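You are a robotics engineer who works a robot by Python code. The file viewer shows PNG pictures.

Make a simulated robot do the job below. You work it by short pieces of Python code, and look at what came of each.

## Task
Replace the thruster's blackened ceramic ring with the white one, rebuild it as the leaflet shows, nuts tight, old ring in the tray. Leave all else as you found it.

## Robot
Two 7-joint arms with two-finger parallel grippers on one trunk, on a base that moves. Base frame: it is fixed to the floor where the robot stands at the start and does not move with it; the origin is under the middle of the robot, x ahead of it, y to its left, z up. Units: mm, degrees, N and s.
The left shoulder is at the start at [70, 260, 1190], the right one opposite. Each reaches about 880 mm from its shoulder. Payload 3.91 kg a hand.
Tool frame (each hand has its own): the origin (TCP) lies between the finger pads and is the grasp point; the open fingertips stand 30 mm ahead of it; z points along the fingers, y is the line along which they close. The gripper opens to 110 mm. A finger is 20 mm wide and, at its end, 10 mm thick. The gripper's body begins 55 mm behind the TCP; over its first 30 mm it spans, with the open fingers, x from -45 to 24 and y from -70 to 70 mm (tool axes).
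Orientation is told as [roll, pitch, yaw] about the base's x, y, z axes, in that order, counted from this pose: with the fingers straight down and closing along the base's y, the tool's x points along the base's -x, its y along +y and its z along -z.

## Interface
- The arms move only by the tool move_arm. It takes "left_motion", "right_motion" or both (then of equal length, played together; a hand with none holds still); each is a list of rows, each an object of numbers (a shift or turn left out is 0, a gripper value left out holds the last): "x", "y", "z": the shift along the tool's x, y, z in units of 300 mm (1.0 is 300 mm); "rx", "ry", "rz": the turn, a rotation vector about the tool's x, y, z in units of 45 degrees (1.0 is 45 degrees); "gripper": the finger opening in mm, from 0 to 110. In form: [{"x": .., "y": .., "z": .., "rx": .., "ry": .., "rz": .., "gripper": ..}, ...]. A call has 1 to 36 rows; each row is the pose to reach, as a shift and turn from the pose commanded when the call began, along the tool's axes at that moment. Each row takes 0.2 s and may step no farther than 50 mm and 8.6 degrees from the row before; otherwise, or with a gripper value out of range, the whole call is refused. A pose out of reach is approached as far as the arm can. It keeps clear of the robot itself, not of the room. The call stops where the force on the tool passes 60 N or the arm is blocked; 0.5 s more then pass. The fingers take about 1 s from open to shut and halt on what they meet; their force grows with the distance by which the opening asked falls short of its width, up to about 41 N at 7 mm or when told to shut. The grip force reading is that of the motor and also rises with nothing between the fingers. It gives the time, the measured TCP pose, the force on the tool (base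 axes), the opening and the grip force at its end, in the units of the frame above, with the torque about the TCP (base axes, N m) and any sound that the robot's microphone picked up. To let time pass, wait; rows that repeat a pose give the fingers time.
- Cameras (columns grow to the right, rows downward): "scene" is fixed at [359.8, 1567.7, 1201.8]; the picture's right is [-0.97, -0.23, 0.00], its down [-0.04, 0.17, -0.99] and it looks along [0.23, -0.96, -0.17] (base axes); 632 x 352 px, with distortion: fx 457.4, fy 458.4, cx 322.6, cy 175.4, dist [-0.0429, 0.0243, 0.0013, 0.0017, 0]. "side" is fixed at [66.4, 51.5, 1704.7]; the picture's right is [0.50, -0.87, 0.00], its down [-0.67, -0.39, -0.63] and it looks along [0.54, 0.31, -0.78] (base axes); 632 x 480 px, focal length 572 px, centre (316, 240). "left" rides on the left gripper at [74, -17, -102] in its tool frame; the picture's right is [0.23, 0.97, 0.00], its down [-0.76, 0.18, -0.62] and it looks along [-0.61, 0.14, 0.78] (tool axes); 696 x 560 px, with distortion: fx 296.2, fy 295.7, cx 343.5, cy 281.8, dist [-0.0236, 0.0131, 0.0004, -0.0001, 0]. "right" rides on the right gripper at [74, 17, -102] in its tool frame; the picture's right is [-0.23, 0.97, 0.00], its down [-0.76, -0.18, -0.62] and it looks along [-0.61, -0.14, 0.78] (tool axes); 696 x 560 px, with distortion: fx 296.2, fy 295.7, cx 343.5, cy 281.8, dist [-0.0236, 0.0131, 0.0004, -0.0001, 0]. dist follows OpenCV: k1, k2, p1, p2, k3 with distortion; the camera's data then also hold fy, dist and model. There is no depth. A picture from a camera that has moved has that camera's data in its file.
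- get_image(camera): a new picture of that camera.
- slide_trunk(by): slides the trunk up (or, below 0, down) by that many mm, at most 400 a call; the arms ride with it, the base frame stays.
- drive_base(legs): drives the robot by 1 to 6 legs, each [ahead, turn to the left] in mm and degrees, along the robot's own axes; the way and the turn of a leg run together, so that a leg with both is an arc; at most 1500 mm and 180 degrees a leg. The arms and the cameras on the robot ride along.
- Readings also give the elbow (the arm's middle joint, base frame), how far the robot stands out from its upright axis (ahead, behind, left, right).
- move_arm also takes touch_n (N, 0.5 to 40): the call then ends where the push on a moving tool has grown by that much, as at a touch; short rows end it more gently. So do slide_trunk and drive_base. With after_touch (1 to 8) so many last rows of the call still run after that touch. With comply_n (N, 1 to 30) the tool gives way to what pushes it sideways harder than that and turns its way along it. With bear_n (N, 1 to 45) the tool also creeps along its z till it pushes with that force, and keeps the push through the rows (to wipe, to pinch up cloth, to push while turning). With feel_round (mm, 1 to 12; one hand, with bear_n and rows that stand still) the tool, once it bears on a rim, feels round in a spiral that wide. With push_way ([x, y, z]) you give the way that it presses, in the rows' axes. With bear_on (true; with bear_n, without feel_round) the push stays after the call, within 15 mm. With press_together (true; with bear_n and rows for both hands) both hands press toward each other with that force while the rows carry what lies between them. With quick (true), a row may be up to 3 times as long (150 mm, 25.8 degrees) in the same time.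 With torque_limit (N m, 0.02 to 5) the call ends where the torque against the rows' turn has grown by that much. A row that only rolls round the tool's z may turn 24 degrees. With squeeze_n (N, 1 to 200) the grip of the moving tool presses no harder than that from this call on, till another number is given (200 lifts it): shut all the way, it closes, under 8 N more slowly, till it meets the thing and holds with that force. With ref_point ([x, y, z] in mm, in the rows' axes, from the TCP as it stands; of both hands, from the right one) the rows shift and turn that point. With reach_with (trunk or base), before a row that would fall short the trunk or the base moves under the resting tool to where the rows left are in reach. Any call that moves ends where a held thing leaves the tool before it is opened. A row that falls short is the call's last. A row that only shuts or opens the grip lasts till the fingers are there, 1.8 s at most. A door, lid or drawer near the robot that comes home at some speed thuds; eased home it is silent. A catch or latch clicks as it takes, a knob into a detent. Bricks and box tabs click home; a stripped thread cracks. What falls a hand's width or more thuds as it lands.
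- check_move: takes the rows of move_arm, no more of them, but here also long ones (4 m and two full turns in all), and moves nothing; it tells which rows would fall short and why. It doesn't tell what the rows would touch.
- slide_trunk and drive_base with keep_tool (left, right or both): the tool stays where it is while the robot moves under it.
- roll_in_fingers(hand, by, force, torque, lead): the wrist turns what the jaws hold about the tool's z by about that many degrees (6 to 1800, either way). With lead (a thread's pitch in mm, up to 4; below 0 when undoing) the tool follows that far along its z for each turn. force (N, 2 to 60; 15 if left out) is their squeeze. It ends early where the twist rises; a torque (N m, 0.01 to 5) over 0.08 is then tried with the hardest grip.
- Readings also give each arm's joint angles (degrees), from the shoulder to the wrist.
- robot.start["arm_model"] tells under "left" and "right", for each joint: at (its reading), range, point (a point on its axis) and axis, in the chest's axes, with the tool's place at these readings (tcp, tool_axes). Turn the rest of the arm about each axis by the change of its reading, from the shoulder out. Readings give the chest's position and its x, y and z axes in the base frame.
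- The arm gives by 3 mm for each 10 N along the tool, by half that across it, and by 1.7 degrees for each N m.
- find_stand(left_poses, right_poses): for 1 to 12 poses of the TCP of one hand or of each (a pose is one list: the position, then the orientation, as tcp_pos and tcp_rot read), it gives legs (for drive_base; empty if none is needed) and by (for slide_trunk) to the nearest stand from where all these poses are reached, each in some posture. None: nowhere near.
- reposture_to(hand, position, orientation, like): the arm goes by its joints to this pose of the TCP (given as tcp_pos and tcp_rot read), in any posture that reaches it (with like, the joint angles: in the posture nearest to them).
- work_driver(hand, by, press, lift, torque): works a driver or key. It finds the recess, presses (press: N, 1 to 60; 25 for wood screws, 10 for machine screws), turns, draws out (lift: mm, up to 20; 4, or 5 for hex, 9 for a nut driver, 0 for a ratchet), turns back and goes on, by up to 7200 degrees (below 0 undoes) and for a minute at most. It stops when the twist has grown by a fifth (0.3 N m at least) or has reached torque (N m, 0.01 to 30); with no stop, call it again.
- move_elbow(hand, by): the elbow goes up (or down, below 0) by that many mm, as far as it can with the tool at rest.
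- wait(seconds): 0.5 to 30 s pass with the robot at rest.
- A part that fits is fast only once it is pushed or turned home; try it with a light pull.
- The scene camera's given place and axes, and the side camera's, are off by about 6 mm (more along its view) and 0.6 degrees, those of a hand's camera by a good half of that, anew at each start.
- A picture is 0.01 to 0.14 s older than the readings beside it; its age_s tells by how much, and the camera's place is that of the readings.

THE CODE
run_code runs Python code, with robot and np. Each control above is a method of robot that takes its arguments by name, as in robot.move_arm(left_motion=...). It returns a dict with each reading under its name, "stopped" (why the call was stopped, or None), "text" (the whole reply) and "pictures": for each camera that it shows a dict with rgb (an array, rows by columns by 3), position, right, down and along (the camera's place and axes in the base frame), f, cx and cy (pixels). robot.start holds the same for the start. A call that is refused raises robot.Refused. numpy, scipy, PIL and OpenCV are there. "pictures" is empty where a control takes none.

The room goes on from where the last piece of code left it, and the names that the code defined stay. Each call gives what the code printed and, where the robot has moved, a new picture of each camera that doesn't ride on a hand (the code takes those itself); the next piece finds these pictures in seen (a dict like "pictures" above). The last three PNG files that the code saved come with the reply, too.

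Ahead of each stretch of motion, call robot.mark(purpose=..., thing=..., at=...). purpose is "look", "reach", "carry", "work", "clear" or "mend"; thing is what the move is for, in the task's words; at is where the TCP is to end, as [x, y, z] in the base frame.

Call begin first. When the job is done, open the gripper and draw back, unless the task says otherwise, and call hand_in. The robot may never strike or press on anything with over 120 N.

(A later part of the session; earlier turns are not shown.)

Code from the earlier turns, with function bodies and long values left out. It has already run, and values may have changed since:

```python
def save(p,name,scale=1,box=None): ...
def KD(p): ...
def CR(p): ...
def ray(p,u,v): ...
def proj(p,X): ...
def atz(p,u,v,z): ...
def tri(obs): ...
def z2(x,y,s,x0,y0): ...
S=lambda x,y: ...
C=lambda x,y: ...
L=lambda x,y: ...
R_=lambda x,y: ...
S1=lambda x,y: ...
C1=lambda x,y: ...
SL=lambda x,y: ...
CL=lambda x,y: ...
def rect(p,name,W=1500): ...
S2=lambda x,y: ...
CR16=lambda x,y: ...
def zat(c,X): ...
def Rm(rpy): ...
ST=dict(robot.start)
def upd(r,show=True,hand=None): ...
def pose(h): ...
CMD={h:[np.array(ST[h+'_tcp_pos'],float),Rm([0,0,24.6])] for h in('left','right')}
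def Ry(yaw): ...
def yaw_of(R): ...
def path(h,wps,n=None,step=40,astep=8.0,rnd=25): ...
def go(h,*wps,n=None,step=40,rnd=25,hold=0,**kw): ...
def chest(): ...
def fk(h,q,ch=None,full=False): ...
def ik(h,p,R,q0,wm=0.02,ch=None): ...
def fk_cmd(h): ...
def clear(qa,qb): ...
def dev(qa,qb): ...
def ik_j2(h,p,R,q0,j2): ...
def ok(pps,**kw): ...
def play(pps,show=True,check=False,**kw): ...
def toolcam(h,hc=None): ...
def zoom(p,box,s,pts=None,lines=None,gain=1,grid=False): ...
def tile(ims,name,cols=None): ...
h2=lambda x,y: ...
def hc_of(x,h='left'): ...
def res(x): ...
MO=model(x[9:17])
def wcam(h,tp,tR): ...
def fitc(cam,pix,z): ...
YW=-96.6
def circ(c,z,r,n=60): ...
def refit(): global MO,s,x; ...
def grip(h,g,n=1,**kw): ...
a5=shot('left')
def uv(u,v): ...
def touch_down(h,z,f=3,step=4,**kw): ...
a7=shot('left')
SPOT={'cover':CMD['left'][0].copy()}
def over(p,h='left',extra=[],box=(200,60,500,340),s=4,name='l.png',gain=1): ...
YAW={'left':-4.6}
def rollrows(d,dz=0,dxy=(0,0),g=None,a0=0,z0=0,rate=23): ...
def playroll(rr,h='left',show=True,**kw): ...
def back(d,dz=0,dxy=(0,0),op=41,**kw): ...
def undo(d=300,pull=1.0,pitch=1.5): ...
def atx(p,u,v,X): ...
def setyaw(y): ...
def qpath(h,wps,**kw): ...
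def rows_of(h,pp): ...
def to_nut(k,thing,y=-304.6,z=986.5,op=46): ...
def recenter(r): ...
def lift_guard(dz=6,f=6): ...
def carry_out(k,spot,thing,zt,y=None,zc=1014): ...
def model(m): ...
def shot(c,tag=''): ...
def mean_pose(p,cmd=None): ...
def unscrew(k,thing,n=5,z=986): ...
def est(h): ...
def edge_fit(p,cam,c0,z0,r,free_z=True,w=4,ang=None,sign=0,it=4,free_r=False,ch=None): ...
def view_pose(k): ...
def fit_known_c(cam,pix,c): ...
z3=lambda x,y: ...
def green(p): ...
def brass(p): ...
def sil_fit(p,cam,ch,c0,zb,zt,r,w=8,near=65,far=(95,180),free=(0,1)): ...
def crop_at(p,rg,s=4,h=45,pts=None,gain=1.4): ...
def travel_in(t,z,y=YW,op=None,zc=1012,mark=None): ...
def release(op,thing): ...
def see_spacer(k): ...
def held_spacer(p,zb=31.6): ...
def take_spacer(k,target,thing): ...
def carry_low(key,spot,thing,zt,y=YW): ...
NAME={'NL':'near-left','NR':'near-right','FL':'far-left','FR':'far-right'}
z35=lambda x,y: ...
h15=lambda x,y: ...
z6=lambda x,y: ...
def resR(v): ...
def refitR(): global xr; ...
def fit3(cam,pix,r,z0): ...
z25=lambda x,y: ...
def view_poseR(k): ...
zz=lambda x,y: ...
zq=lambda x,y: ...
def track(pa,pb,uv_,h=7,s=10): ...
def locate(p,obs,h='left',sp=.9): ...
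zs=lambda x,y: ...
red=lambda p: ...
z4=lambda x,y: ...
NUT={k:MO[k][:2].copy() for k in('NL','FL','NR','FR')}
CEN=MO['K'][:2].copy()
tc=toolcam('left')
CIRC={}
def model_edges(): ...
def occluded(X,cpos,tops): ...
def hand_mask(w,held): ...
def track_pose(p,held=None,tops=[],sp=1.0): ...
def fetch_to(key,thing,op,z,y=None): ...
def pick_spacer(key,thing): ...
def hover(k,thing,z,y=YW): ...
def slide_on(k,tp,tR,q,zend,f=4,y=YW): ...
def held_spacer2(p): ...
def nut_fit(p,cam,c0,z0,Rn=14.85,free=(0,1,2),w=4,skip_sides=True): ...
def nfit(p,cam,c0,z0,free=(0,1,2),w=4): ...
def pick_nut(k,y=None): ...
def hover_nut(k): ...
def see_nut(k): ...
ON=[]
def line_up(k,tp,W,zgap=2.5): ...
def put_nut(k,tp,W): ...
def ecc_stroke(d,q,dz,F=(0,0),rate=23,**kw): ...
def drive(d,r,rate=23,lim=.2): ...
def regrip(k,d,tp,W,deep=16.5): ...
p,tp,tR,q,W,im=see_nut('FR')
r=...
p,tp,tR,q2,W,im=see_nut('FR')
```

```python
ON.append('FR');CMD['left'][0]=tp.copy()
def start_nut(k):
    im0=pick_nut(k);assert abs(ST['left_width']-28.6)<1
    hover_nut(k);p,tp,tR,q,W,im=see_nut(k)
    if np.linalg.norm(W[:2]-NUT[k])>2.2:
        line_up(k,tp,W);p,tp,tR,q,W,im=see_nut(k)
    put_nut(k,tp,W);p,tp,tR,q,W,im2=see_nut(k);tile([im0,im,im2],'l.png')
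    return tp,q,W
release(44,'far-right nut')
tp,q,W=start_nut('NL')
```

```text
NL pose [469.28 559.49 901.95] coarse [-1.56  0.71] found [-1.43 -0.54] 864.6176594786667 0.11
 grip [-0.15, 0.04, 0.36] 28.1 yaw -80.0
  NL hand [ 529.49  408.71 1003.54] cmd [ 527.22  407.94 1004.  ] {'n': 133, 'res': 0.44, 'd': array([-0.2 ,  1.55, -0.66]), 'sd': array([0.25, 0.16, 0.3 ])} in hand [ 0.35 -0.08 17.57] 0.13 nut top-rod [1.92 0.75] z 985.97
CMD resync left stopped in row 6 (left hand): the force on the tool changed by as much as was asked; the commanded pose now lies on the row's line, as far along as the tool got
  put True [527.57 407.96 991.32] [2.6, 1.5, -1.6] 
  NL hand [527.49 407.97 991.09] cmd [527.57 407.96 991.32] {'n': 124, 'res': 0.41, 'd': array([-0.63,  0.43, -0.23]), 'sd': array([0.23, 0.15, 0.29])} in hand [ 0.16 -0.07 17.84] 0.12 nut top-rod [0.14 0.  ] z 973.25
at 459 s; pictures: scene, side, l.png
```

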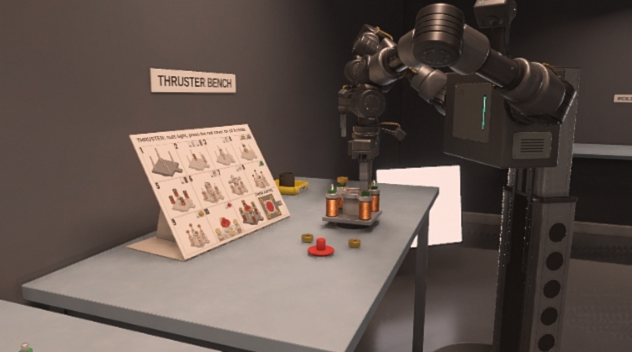

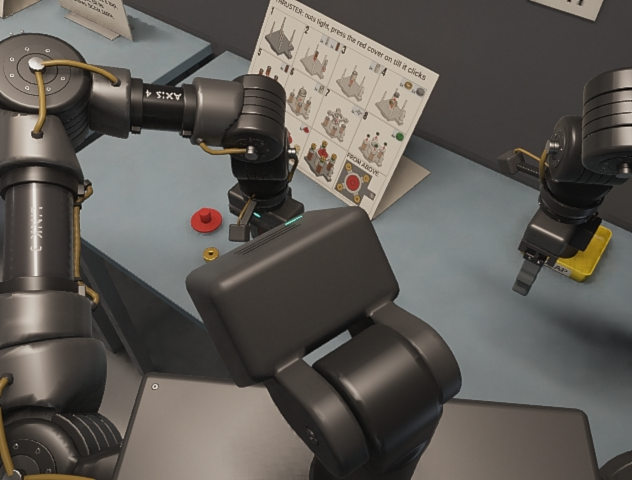

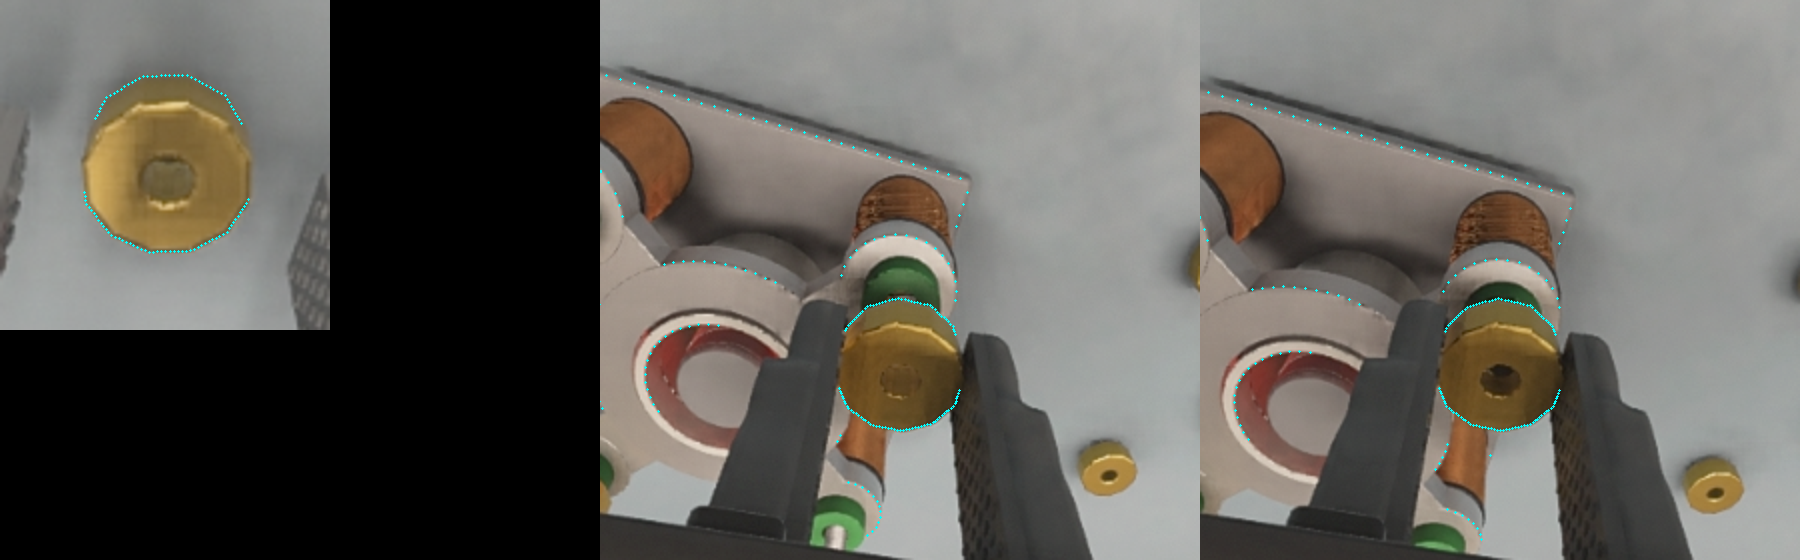

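```python
def screw_home(k,tp,q,W):
    robot.mark(purpose='work',thing=NAME[k]+' nut',at=[*NUT[k],985.5])
    F=np.array(ST['left_ft_force']);CMD['left'][0]=tp-F*[.15,.15,.3];z0=W[2]
    r=ecc_stroke(-300,q,-1.25-.9,F=F[:2],torque_limit=0.2,show=False);p,tp,tR,q,W,im=see_nut(k)
    if r['stopped']: return None
    for i in range(3):
        r=regrip(k,300,tp,W);f=r['left_mean force']
        r=playroll(rollrows(-300,-1.25,dxy=recenter(r)*.9),torque_limit=.18,show=False);print(f,r['left_ft_force'],r['left_torque'][2]);p,tp,tR,q,W,im=see_nut(k)
        if r['stopped']: return None
        if i==1 and W[2]>z0-1.8: print('not advancing');return None
    r=regrip(k,300,tp,W);c=recenter(r)*.9;y0=YAW['left']
    an=np.r_[12,np.arange(34,170,22),180,193,203,np.arange(210,301,6)]
    r=playroll([(-a,np.r_[c*min(1,a/150),-a/360*1.5],None) for a in an],torque_limit=.15,show=False);print('last stroke',y0-YAW['left'],r['left_torque'])
    if not r['stopped']: print('no seat yet');return None
    for d in(10,3,3,3):
        r=playroll([(-a,np.zeros(3),None) for a in(np.r_[3,6,8.5,10,10] if d==10 else [2,3,3])],show=False);print(' snug',round(y0-YAW['left'],1),r['left_torque'],r['left_width'],r.get('heard',''))
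        if r['left_torque'][2]>=.31: break
    p,tp,tR,q,W,im=see_nut(k);im.save('l.png');CMD['left'][0]=tp.copy()
    return r['left_torque'][2]
T=screw_home('NL',tp,q,W);print(T)
```

```text
NL hand [527.38 408.4  990.4 ] cmd [527.28 408.05 989.42] {'n': 149, 'res': 0.35, 'd': array([-0.92,  1.32,  0.11]), 'sd': array([0.16, 0.1 , 0.21])} in hand [ 0.45 -0.1  17.19] 0.12 nut top-rod [-0.05  0.04] z 973.21
[-1.31, 1.13, 0.51] [0.0, 2.9, 0.9] 0.02
  NL hand [527.13 408.04 988.6 ] cmd [527.23 408.06 988.46] {'n': 140, 'res': 0.36, 'd': array([-0.91,  1.16, -0.21]), 'sd': array([0.15, 0.1 , 0.22])} in hand [ 0.05 -0.07 16.62] 0.1 nut top-rod [-0.04  0.04] z 971.98
[-0.8, -0.48, 0.63] [1.2, -0.7, 0.4] -0.02
  NL hand [527.11 408.06 986.92] cmd [527.21 407.88 987.23] {'n': 144, 'res': 0.37, 'd': array([-0.39,  1.32, -0.19]), 'sd': array([0.17, 0.1 , 0.22])} in hand [ 0.2  -0.08 15.69] 0.11 nut top-rod [-0.2  -0.07] z 971.23
[-0.29, 2.37, 0.72] [0.0, 0.7, 1.5] -0.02
  NL hand [527.6  408.76 987.14] cmd [527.24 408.22 986.48] {'n': 140, 'res': 0.37, 'd': array([-0.67,  0.79, -0.72]), 'sd': array([0.17, 0.1 , 0.22])} in hand [ 1.01 -0.12 16.91] 0.11 nut top-rod [-0.13 -0.1 ] z 970.24
!! stopped in row 18 (left hand): the torque grew by the amount asked; the commanded pose is now the measured one []
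last stroke 241.79999999999995 [-0.15, -0.03, -0.12]
 snug 251.8 [-0.02, 0.01, 0.32] 28.1 
  NL hand [526.86 408.75 985.83] cmd [527.23 408.16 985.74] {'n': 126, 'res': 0.31, 'd': array([-1.24,  0.54, -0.22]), 'sd': array([0.11, 0.1 , 0.17])} in hand [ 0.02  0.35 18.66] 0.24 nut top-rod [-0.73  0.67] z 967.17
0.32
at 497 s; pictures: scene, side, l.png
```

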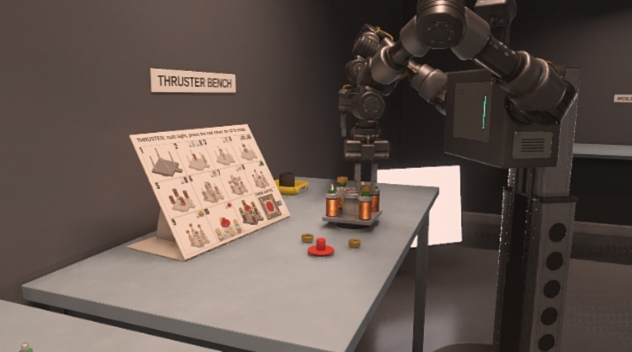

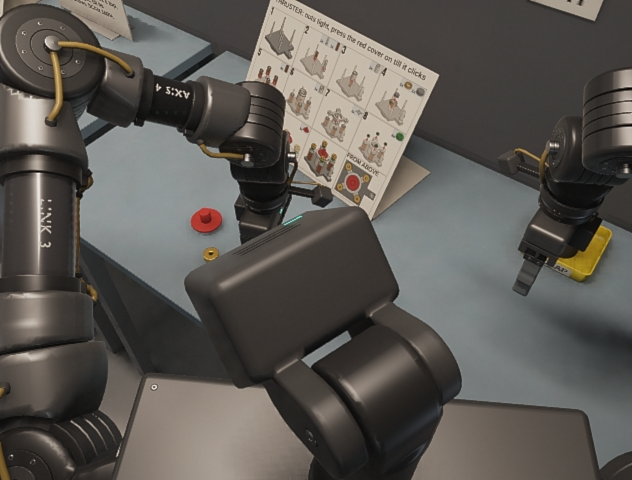

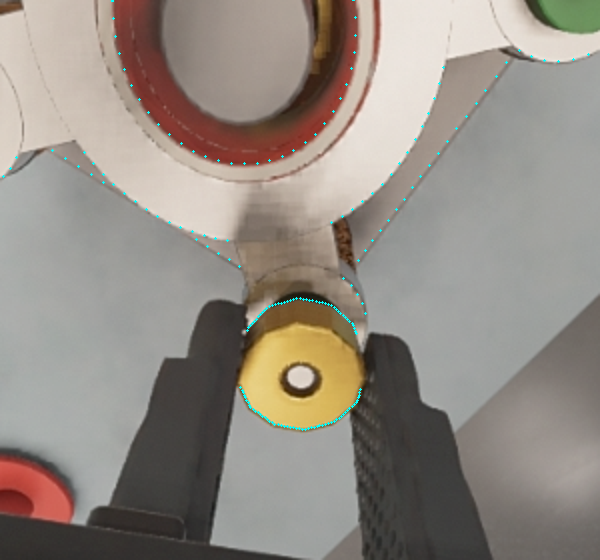

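```python
ON.append('NL')
release(44,'near-left nut')
tp,q,W=start_nut('NR')
import shutil;shutil.copy('l.png','l2.png')
if W[2]<976.5 and np.linalg.norm(W[:2]-NUT['NR'])<1.2:
    T=screw_home('NR',tp,q,W);print(T)
```

```text
NR pose [530.34 551.56 901.45] coarse [ 0.33 -3.33] found [ 0.3  -4.09] 865.4360948533391 0.11
 grip [-0.59, -0.23, 0.22] 28.1 yaw -103.9
  NR hand [ 517.02  313.5  1003.89] cmd [ 516.44  315.58 1004.  ] {'n': 117, 'res': 0.32, 'd': array([ 0.19, -0.16, -0.25]), 'sd': array([0.23, 0.16, 0.35])} in hand [ 0.67 -0.09 17.91] 0.13 nut top-rod [-0.07 -2.  ] z 985.98
CMD resync left stopped in row 6 (left hand): the force on the tool changed by as much as was asked; the commanded pose now lies on the row's line, as far along as the tool got
  put True [517.09 315.5  991.73] [0.4, -0.1, 0.7] 
  NR hand [517.71 315.75 991.24] cmd [517.09 315.5  991.73] {'n': 106, 'res': 0.28, 'd': array([-0.28,  0.22, -0.49]), 'sd': array([0.19, 0.16, 0.33])} in hand [ 0.51 -0.07 18.3 ] 0.13 nut top-rod [0.76 0.24] z 972.94
  NR hand [516.7  316.35 991.03] cmd [517.49 316.23 988.88] {'n': 85, 'res': 0.25, 'd': array([-1.58, -0.12,  0.51]), 'sd': array([0.16, 0.2 , 0.38])} in hand [ 0.87 -0.12 17.6 ] 0.13 nut top-rod [-0.3   0.06] z 973.43
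[-0.11, -0.07, 0.23] [2.0, 2.7, 2.1] 0.05
  NR hand [516.59 316.54 987.88] cmd [516.44 315.57 988.68] {'n': 74, 'res': 0.2, 'd': array([-1.12,  0.02,  0.21]), 'sd': array([0.18, 0.2 , 0.4 ])} in hand [ 0.89 -0.09 15.8 ] 0.12 nut top-rod [-0.41  0.28] z 972.07
[0.16, 1.15, -0.16] [-0.8, -0.3, 3.2] 0.05
  NR hand [515.84 316.15 988.08] cmd [516.48 315.71 987.32] {'n': 79, 'res': 0.3, 'd': array([-1.23,  0.1 , -1.1 ]), 'sd': array([0.18, 0.21, 0.42])} in hand [-0.23 -0.11 17.53] 0.12 nut top-rod [-0.41  0.62] z 970.55
[0.48, 0.74, 0.5] [-1.3, 3.7, 0.7] -0.01
  NR hand [516.63 316.64 986.2 ] cmd [516.47 315.68 985.8 ] {'n': 76, 'res': 0.2, 'd': array([-1.02,  0.46, -0.08]), 'sd': array([0.17, 0.2 , 0.39])} in hand [ 1.   -0.07 16.36] 0.13 nut top-rod [-0.45  0.3 ] z 969.84
!! stopped in row 19 (left hand): the torque grew by the amount asked; the commanded pose is now the measured one []
last stroke 247.89999999999998 [-0.07, 0.0, -0.11]
 snug 257.9 [-0.02, -0.01, 0.3] 28.1 
 snug 260.9 [0.01, 0.09, 0.28] 28.1 
 snug 263.9 [0.01, -0.11, 0.39] 28.1 
  NR hand [516.42 316.76 985.76] cmd [516.56 316.02 985.31] {'n': 110, 'res': 0.36, 'd': array([-1.77,  0.52, -0.34]), 'sd': array([0.15, 0.17, 0.29])} in hand [ 0.3   0.06 18.62] 0.23 nut top-rod [-0.16  1.04] z 967.14
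0.39
at 548 s; pictures: scene, side, l2.png, l.png
```

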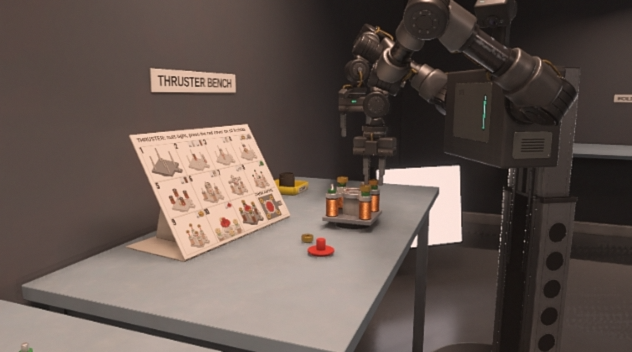

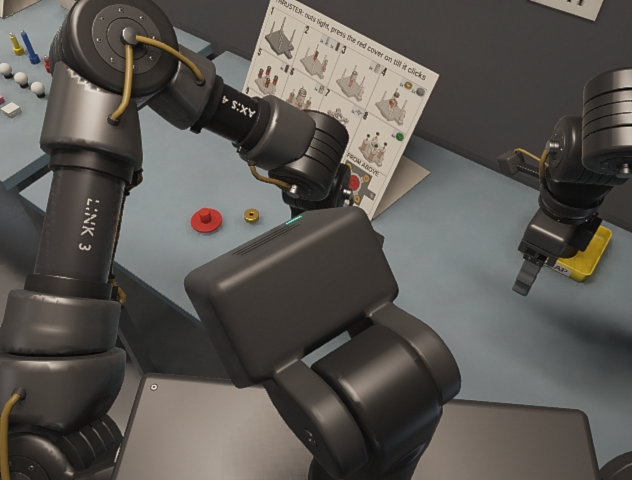

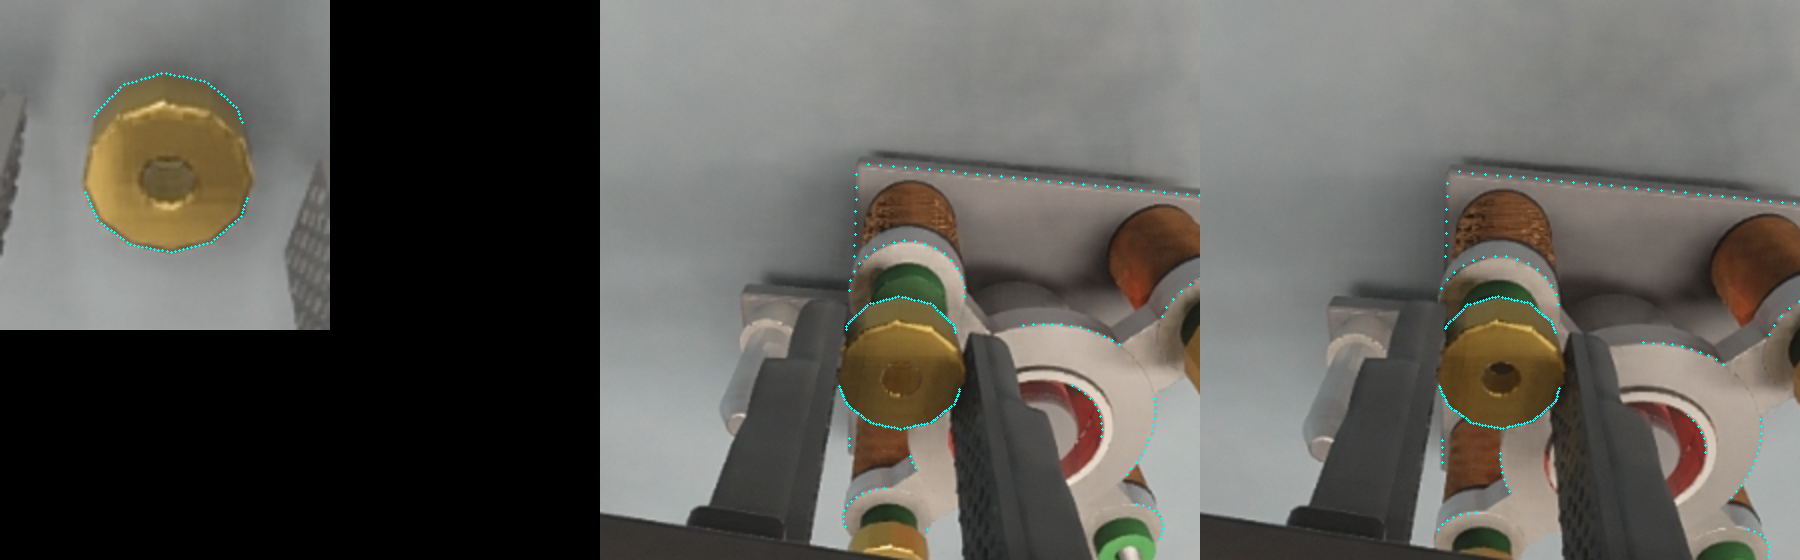

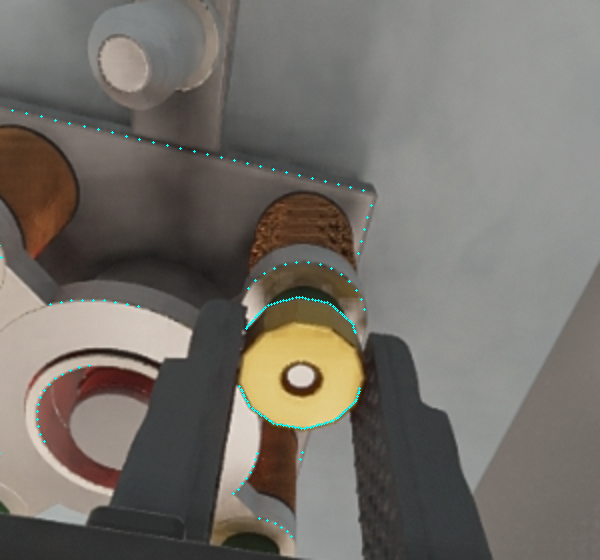

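```python
ON.append('NR')
release(44,'near-right nut')
tp,q,W=start_nut('FL')
shutil.copy('l.png','l2.png')
if W[2]<976.5 and np.linalg.norm(W[:2]-NUT['FL'])<1.2:
    T=screw_home('FL',tp,q,W);print(T)
```

```text
FL pose [648.65 540.51 900.59] coarse [-0.78  1.94] found [-0.34  0.54] 864.3113480757635 0.11
 grip [-0.21, 0.23, 0.22] 28.2 yaw -84.2
  FL hand [ 622.03  395.23 1004.79] cmd [ 619.58  397.17 1004.  ] {'n': 142, 'res': 0.33, 'd': array([ 0.31,  0.34, -0.79]), 'sd': array([0.11, 0.15, 0.23])} in hand [-0.94 -0.04 18.19] 0.12 nut top-rod [ 3.28 -1.88] z 986.6
  FL hand [ 618.46  397.49 1003.34] cmd [ 618.75  397.11 1003.49] {'n': 136, 'res': 0.3, 'd': array([ 0.11, -0.15, -0.39]), 'sd': array([0.12, 0.13, 0.22])} in hand [-0.89 -0.11 18.11] 0.12 nut top-rod [-0.31  0.31] z 985.23
CMD resync left stopped in row 6 (left hand): the force on the tool changed by as much as was asked; the commanded pose now lies on the row's line, as far along as the tool got
  put True [618.77 397.18 992.62] [-0.2, -0.5, 0.4] 
  FL hand [618.89 397.21 991.73] cmd [618.77 397.18 992.62] {'n': 128, 'res': 0.4, 'd': array([ 0.31,  0.14, -0.89]), 'sd': array([0.11, 0.12, 0.21])} in hand [-0.79 -0.1  18.08] 0.12 nut top-rod [0.01 0.03] z 973.65
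  FL hand [619.09 396.56 989.87] cmd [619.28 396.52 989.46] {'n': 128, 'res': 0.34, 'd': array([ 0.37, -0.06, -1.16]), 'sd': array([0.19, 0.15, 0.24])} in hand [-0.83 -0.06 17.84] 0.12 nut top-rod [-0.2   0.19] z 972.03
[-0.22, 0.17, -0.2] [-0.9, 0.2, 0.7] 0.04
  FL hand [619.4  397.62 986.9 ] cmd [619.58 397.19 987.28] {'n': 122, 'res': 0.32, 'd': array([-0.49,  0.65, -0.5 ]), 'sd': array([0.13, 0.12, 0.23])} in hand [ 0.49 -0.02 15.49] 0.11 nut top-rod [-0.37  0.05] z 971.41
[-0.06, 1.42, -0.1] [0.1, -0.3, -0.7] 0.05
  FL hand [619.41 397.98 986.9 ] cmd [619.56 397.33 986.66] {'n': 127, 'res': 0.31, 'd': array([-0.33,  0.54, -0.79]), 'sd': array([0.15, 0.11, 0.22])} in hand [ 0.76 -0.04 16.58] 0.12 nut top-rod [-0.46  0.15] z 970.32
[-0.19, 2.04, 0.58] [0.3, 5.6, 1.9] 0.08
  FL hand [619.56 397.71 985.65] cmd [619.56 397.41 985.57] {'n': 123, 'res': 0.33, 'd': array([ 0.15,  0.69, -0.9 ]), 'sd': array([0.15, 0.13, 0.23])} in hand [ 0.77 -0.04 16.28] 0.12 nut top-rod [-0.31 -0.07] z 969.37
!! stopped in row 19 (left hand): the torque grew by the amount asked; the commanded pose is now the measured one []
last stroke 246.89999999999998 [-0.01, 0.05, -0.2]
 snug 256.9 [-0.02, 0.08, 0.35] 28.2 
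  FL hand [619.36 397.04 987.03] cmd [619.57 397.24 984.85] {'n': 156, 'res': 0.33, 'd': array([-0.05,  0.55,  0.64]), 'sd': array([0.17, 0.11, 0.24])} in hand [-1.06  0.35 19.48] 0.25 nut top-rod [-0.81  0.79] z 967.55
0.35
at 598 s; pictures: scene, side, l2.png, l.png
```

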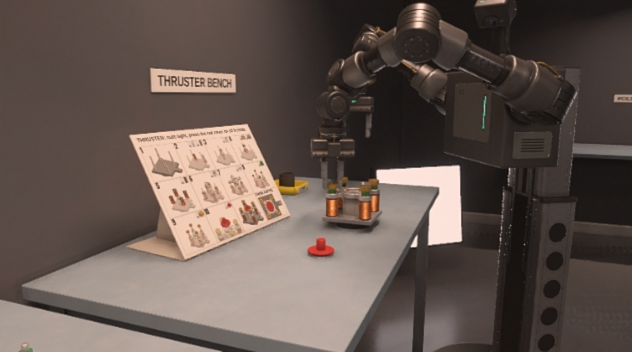

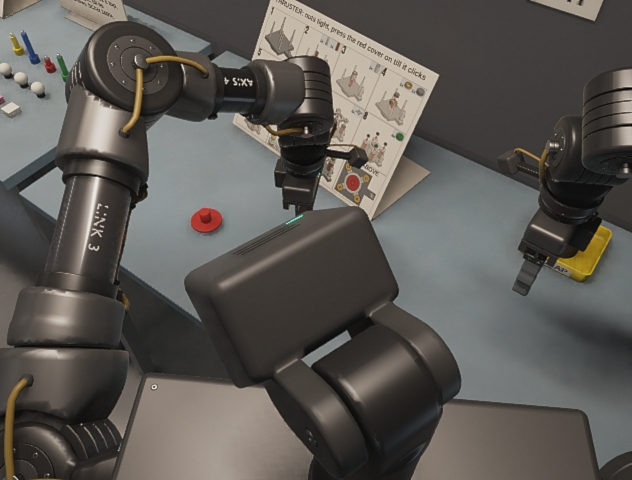

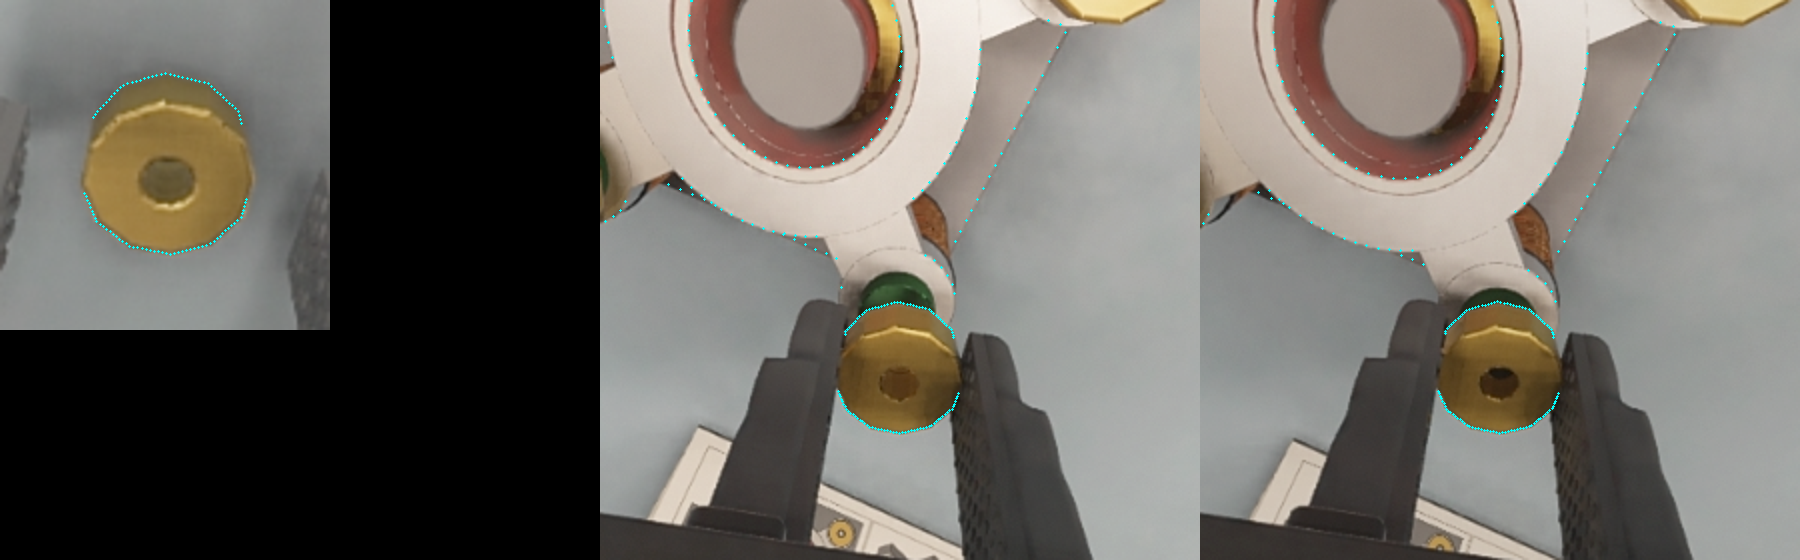

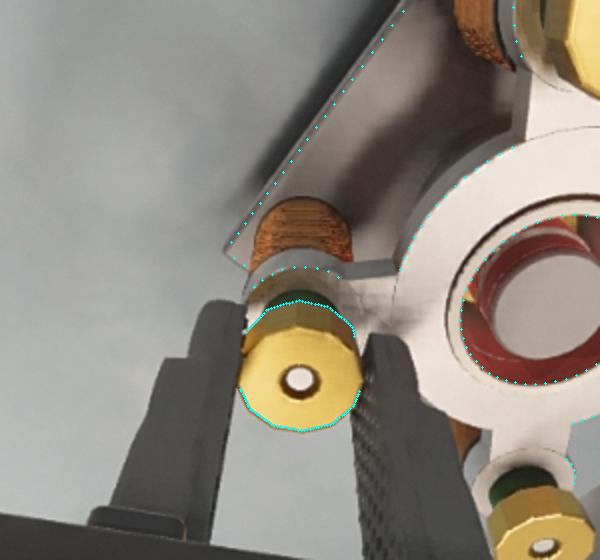

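```python
ON.append('FL')
release(46,'far-left nut')
fetch_to('cover','red cover',46,900)
p=shot('left');tp,tR=mean_pose(p)
CANG=np.r_[np.arange(-75,76,3),np.arange(168,193,3)]
qa,e,rga=edge_fit(a7,tc,(0,0),36,31,w=5,ang=CANG,ch=red(a7),sign=-1,free_z=False,free_r=True);print('held',qa,e)
qa5,e,_=edge_fit(a5,tc,(0,0),36,qa[3],w=5,ang=CANG,ch=red(a5),sign=-1,free_z=False);print('held at start',qa5,e)
c0=(np.r_[SPOT['cover'][:2],0]-np.r_[tp[:2],0])@tR
qn,e,rgn=edge_fit(p,tc,c0,36+tp[2]-893,qa[3],w=10,ch=red(p),sign=-1);print('now',qn,e,tp)
tile([crop_at(a7,rga,4,90,gain=1.2),crop_at(p,rgn,4,90,gain=1.2)],'l.png')
```

```text
held [-0.46 -0.3  36.   31.07] 0.25559695502175944
held at start [-0.48 -0.32 36.   31.07] 0.29431264352368625
now [ 0.61 -0.41 58.98 31.07] 0.24046431865634482 [597.85 609.88 915.97]
at 601 s; pictures: scene, side, l.png
```

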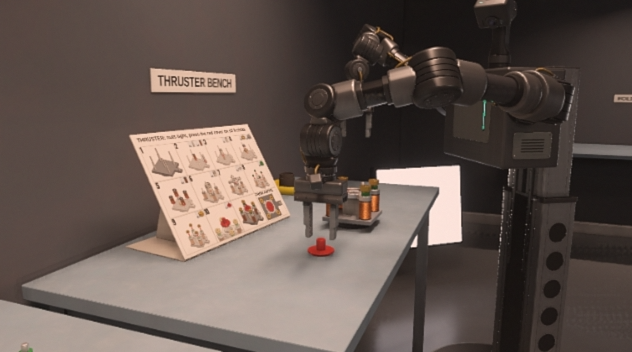

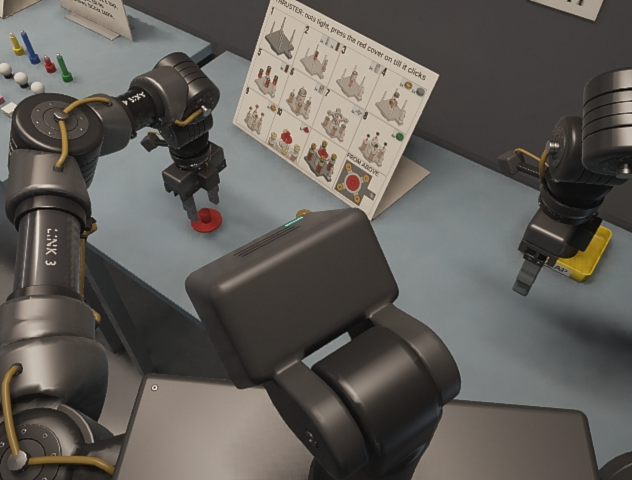

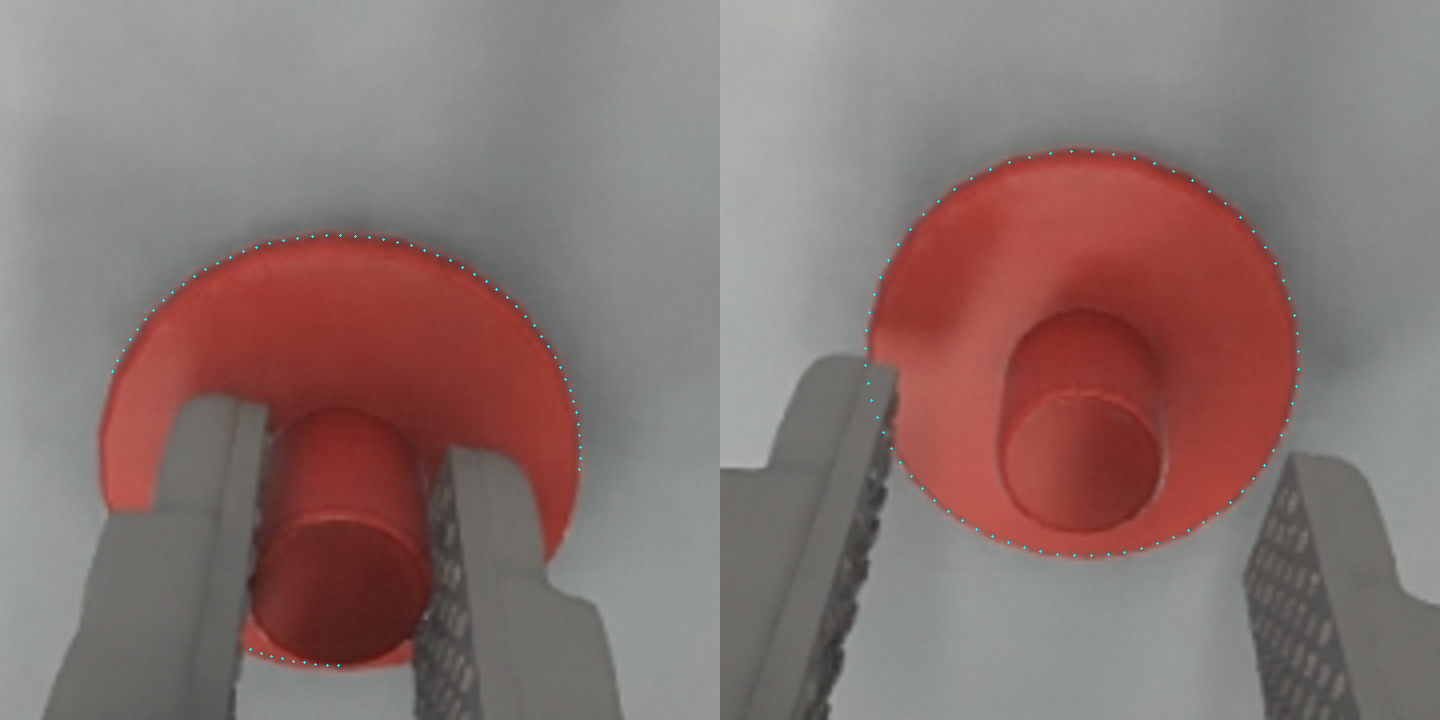

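```python
CMD['left'][0]=tp.copy();W=tp+tR@np.array([qn[0]-qa[0],qn[1]-qa[1],qn[2]-33.5])
robot.mark(purpose='reach',thing='red cover',at=W.tolist())
pp=path('left',[(W,None,40)],step=10);pp+=[(pp[-1][0],pp[-1][1],0)]*3
r=play({'left':pp},show=False);print(r['left_mean force'],r['left_width'])
robot.mark(purpose='carry',thing='red cover',at=[*CEN,980])
travel_in(CEN,991,y=YW,zc=1028)
def see_cover():
    p=shot('left');q,e,rg=edge_fit(p,tc,(0,0),33.5,qa[3],w=4,ang=CANG,ch=red(p),sign=-1)
    tops=[(NUT[j],11,943,953) for j in NUT]+[(NUT[j],15.5,953,970) for j in ON]
    tp,tR,inf,uu=track_pose(p,held=(31.5,31,37),tops=tops);W=tp+tR@(q[:3]-np.r_[qa[:2],0,])
    print('hand',tp,inf,'in hand',q,round(e,2),'cover-ring',W[:2]-CIRC['ring'][:2],W[2])
    zoom(p,(170,10,540,340),3,None,[uu,rg],gain=1.1).save('l.png');return p,tp,tR,q,W
p,tp,tR,q,W=see_cover()
t5_,R5_,e=locate(a5|{'cam':'left'},[(MO['NL'],z2(92,250,2.5,200,20)),(MO['FL'],z2(695,401,2.5,200,20)),(MO['NR'],z2(88,719,2.5,200,20)),(MO['cNL'],z2(111,43,2.5,200,20)),(MO['cFL'],z2(682,208,2.5,200,20))]);print('original seat: disc at',t5_+R5_@np.r_[0,0,36],CEN)
```

```text
[0.08, 0.2, 0.17] 20.3
hand [567.26 355.34 990.78] {'n': 101, 'res': 0.39, 'd': array([-0.4 ,  0.52, -0.19]), 'sd': array([0.12, 0.12, 0.32])} in hand [-0.3  -0.39 32.59 31.07] 0.37 cover-ring [-0.77 -0.23] 958.1919336586693
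original seat: disc at [568.08 356.93 946.83] [568.01 356.38]
at 606 s; pictures: scene, side, l.png
```

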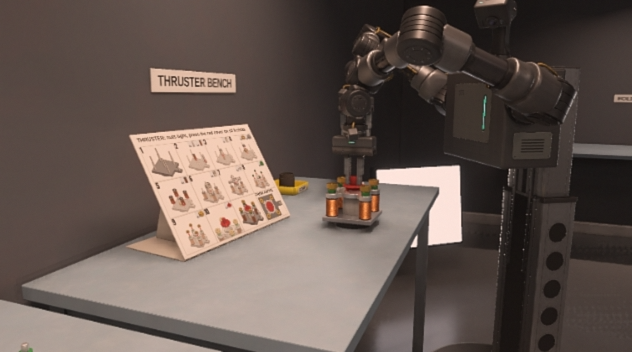

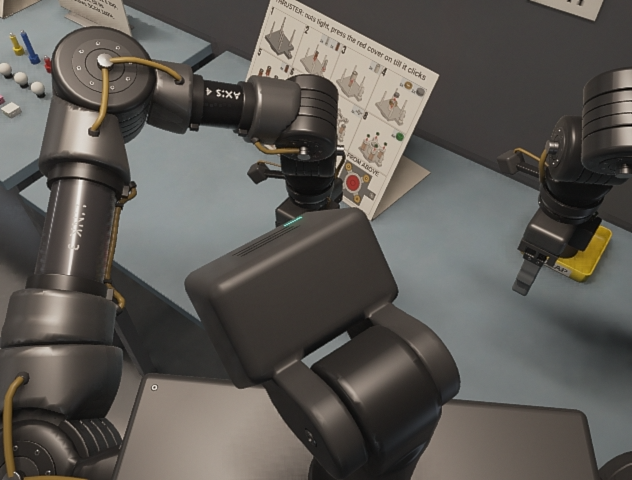

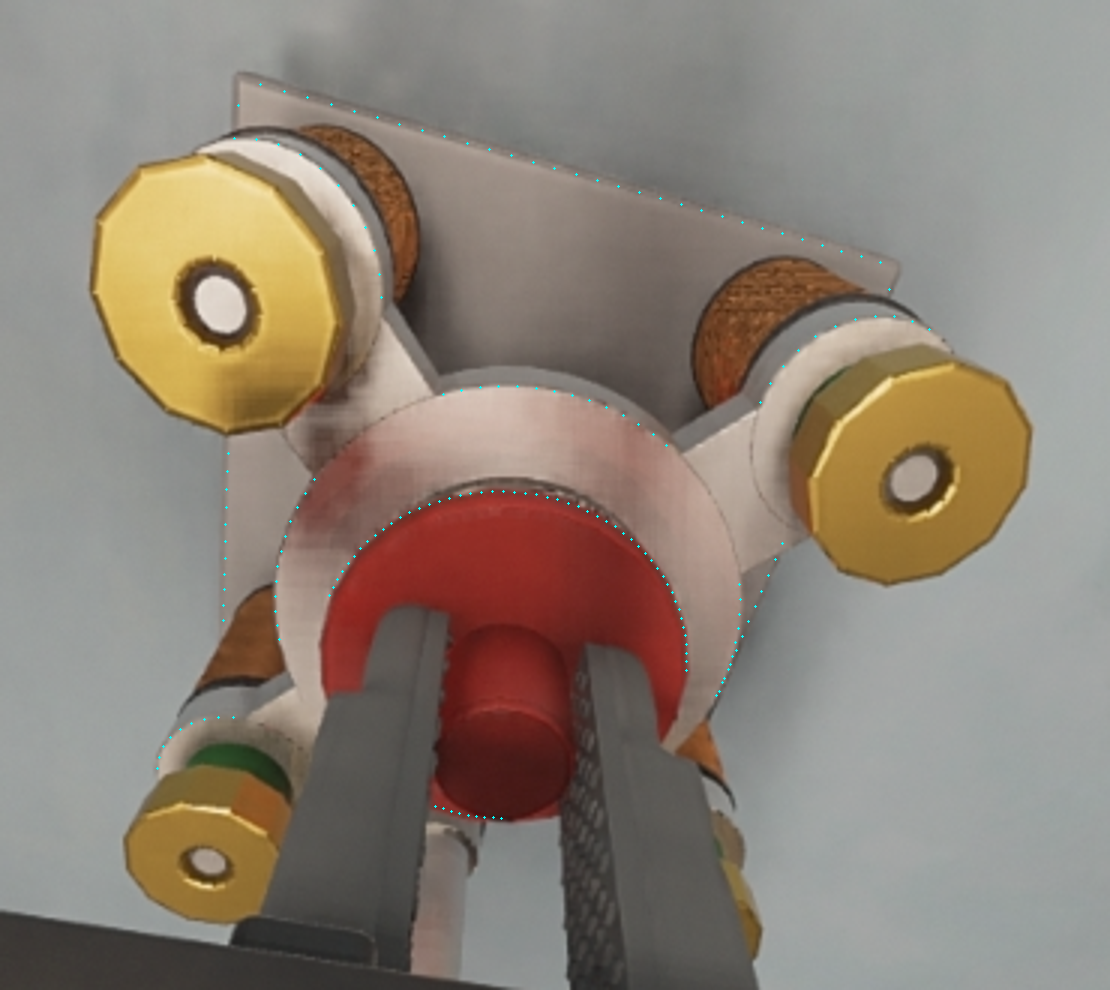

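```python
CMD['left'][0]=tp.copy();t2=tp[:2]+[.65,.5]
robot.mark(purpose='work',thing='red cover',at=[*t2,979.5])
pp=[(np.r_[t2,tp[2]-.5],Ry(YW),None)]+[(np.r_[t2,z],Ry(YW),None) for z in np.arange(tp[2]-3,975,-2.5)]
r=play({'left':pp},touch_n=6);CMD['left']=[np.r_[t2,est('left')[2]],Ry(YW)]
p,tp,tR,q,W=see_cover();zoom(shot('scene'),(315,170,390,235),10).save('sc.png')
```

```text
time: 608.0 | left_tcp_pos: [568.4, 355.3, 987.2] | left_tcp_rot: [0.1, 0.2, -96.6] | left_ft_force: [-0.2, -0.6, 0.6] | left_torque: [-0.01, -0.01, 0.01] | left_width: 20.3 | left_grip_force: 41.2 | left_joint angles: [112.9, 8.8, -114.4, 98.2, -66.5, 19.4, 57.4] | left joints allow a turn about the tool's z of: [240.0, -120.0] | stopped in row 5 (left hand): the force on the tool changed by as much as was asked; the commanded pose now lies on the row's line, as far along as the tool got
CMD resync left stopped in row 5 (left hand): the force on the tool changed by as much as was asked; the commanded pose now lies on the row's line, as far along as the tool got
  cmd left [568.4 355.3 987.2] [  0.    0.  -96.6] meas-cmd [0. 0. 0.]
hand [567.91 355.26 986.36] {'n': 96, 'res': 0.31, 'd': array([-0.08, -0.42, -0.04]), 'sd': array([0.11, 0.11, 0.33])} in hand [-0.26 -0.42 32.47 31.07] 0.37 cover-ring [-0.16 -0.3 ] 953.8976481758015
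at 608 s; pictures: scene, side, l.png, sc.png
```

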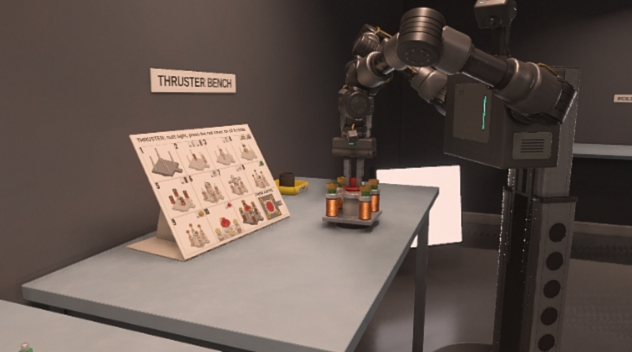

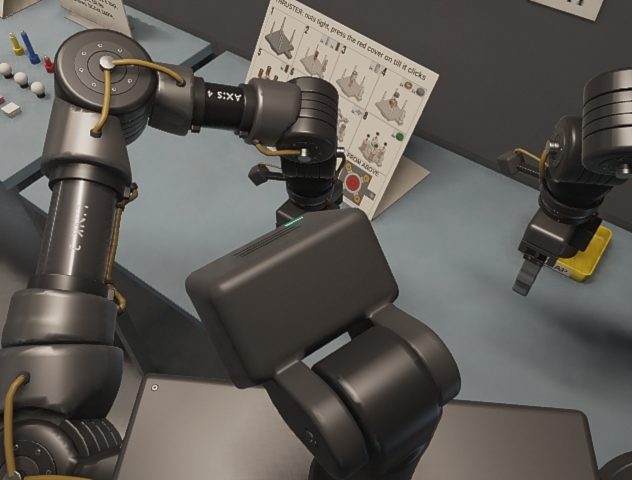

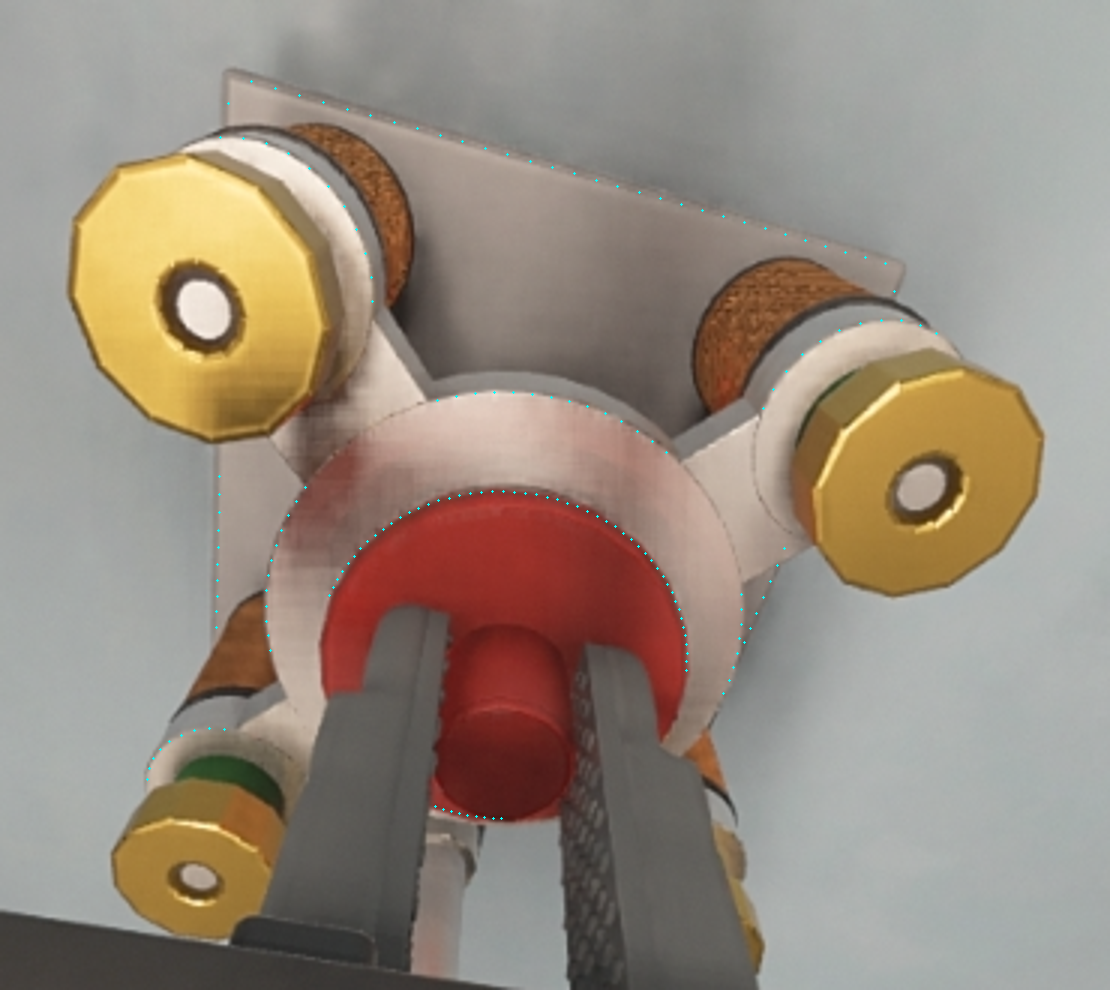

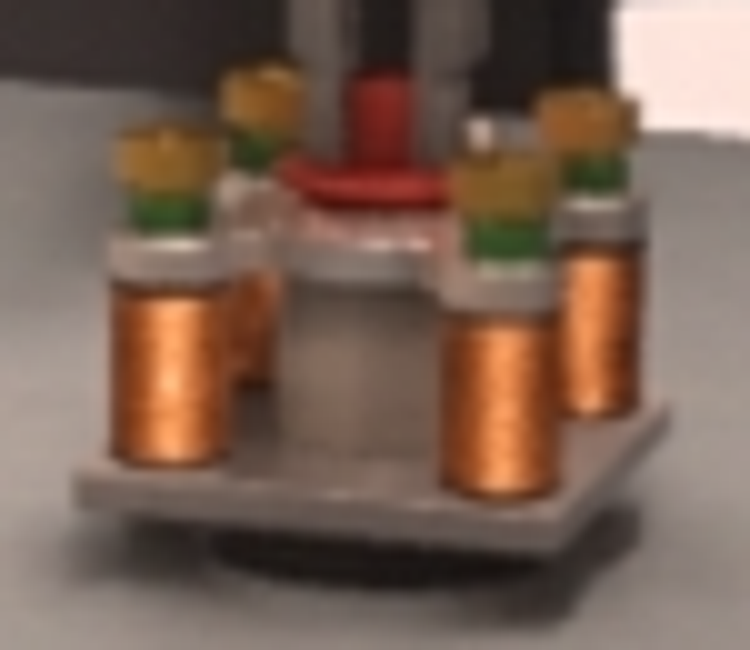

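```python
out=see_cover()
print(CMD['left'][0], est('left'))
```

```text
hand [567.91 355.27 986.45] {'n': 95, 'res': 0.27, 'd': array([-0.08, -0.41,  0.04]), 'sd': array([0.11, 0.12, 0.34])} in hand [-0.28 -0.4  32.53 31.07] 0.37 cover-ring [-0.15 -0.3 ] 953.9144355566198
[567.91 355.84 986.4 ] [567.99 355.69 986.4 ]
at 608 s; pictures: l.png
```

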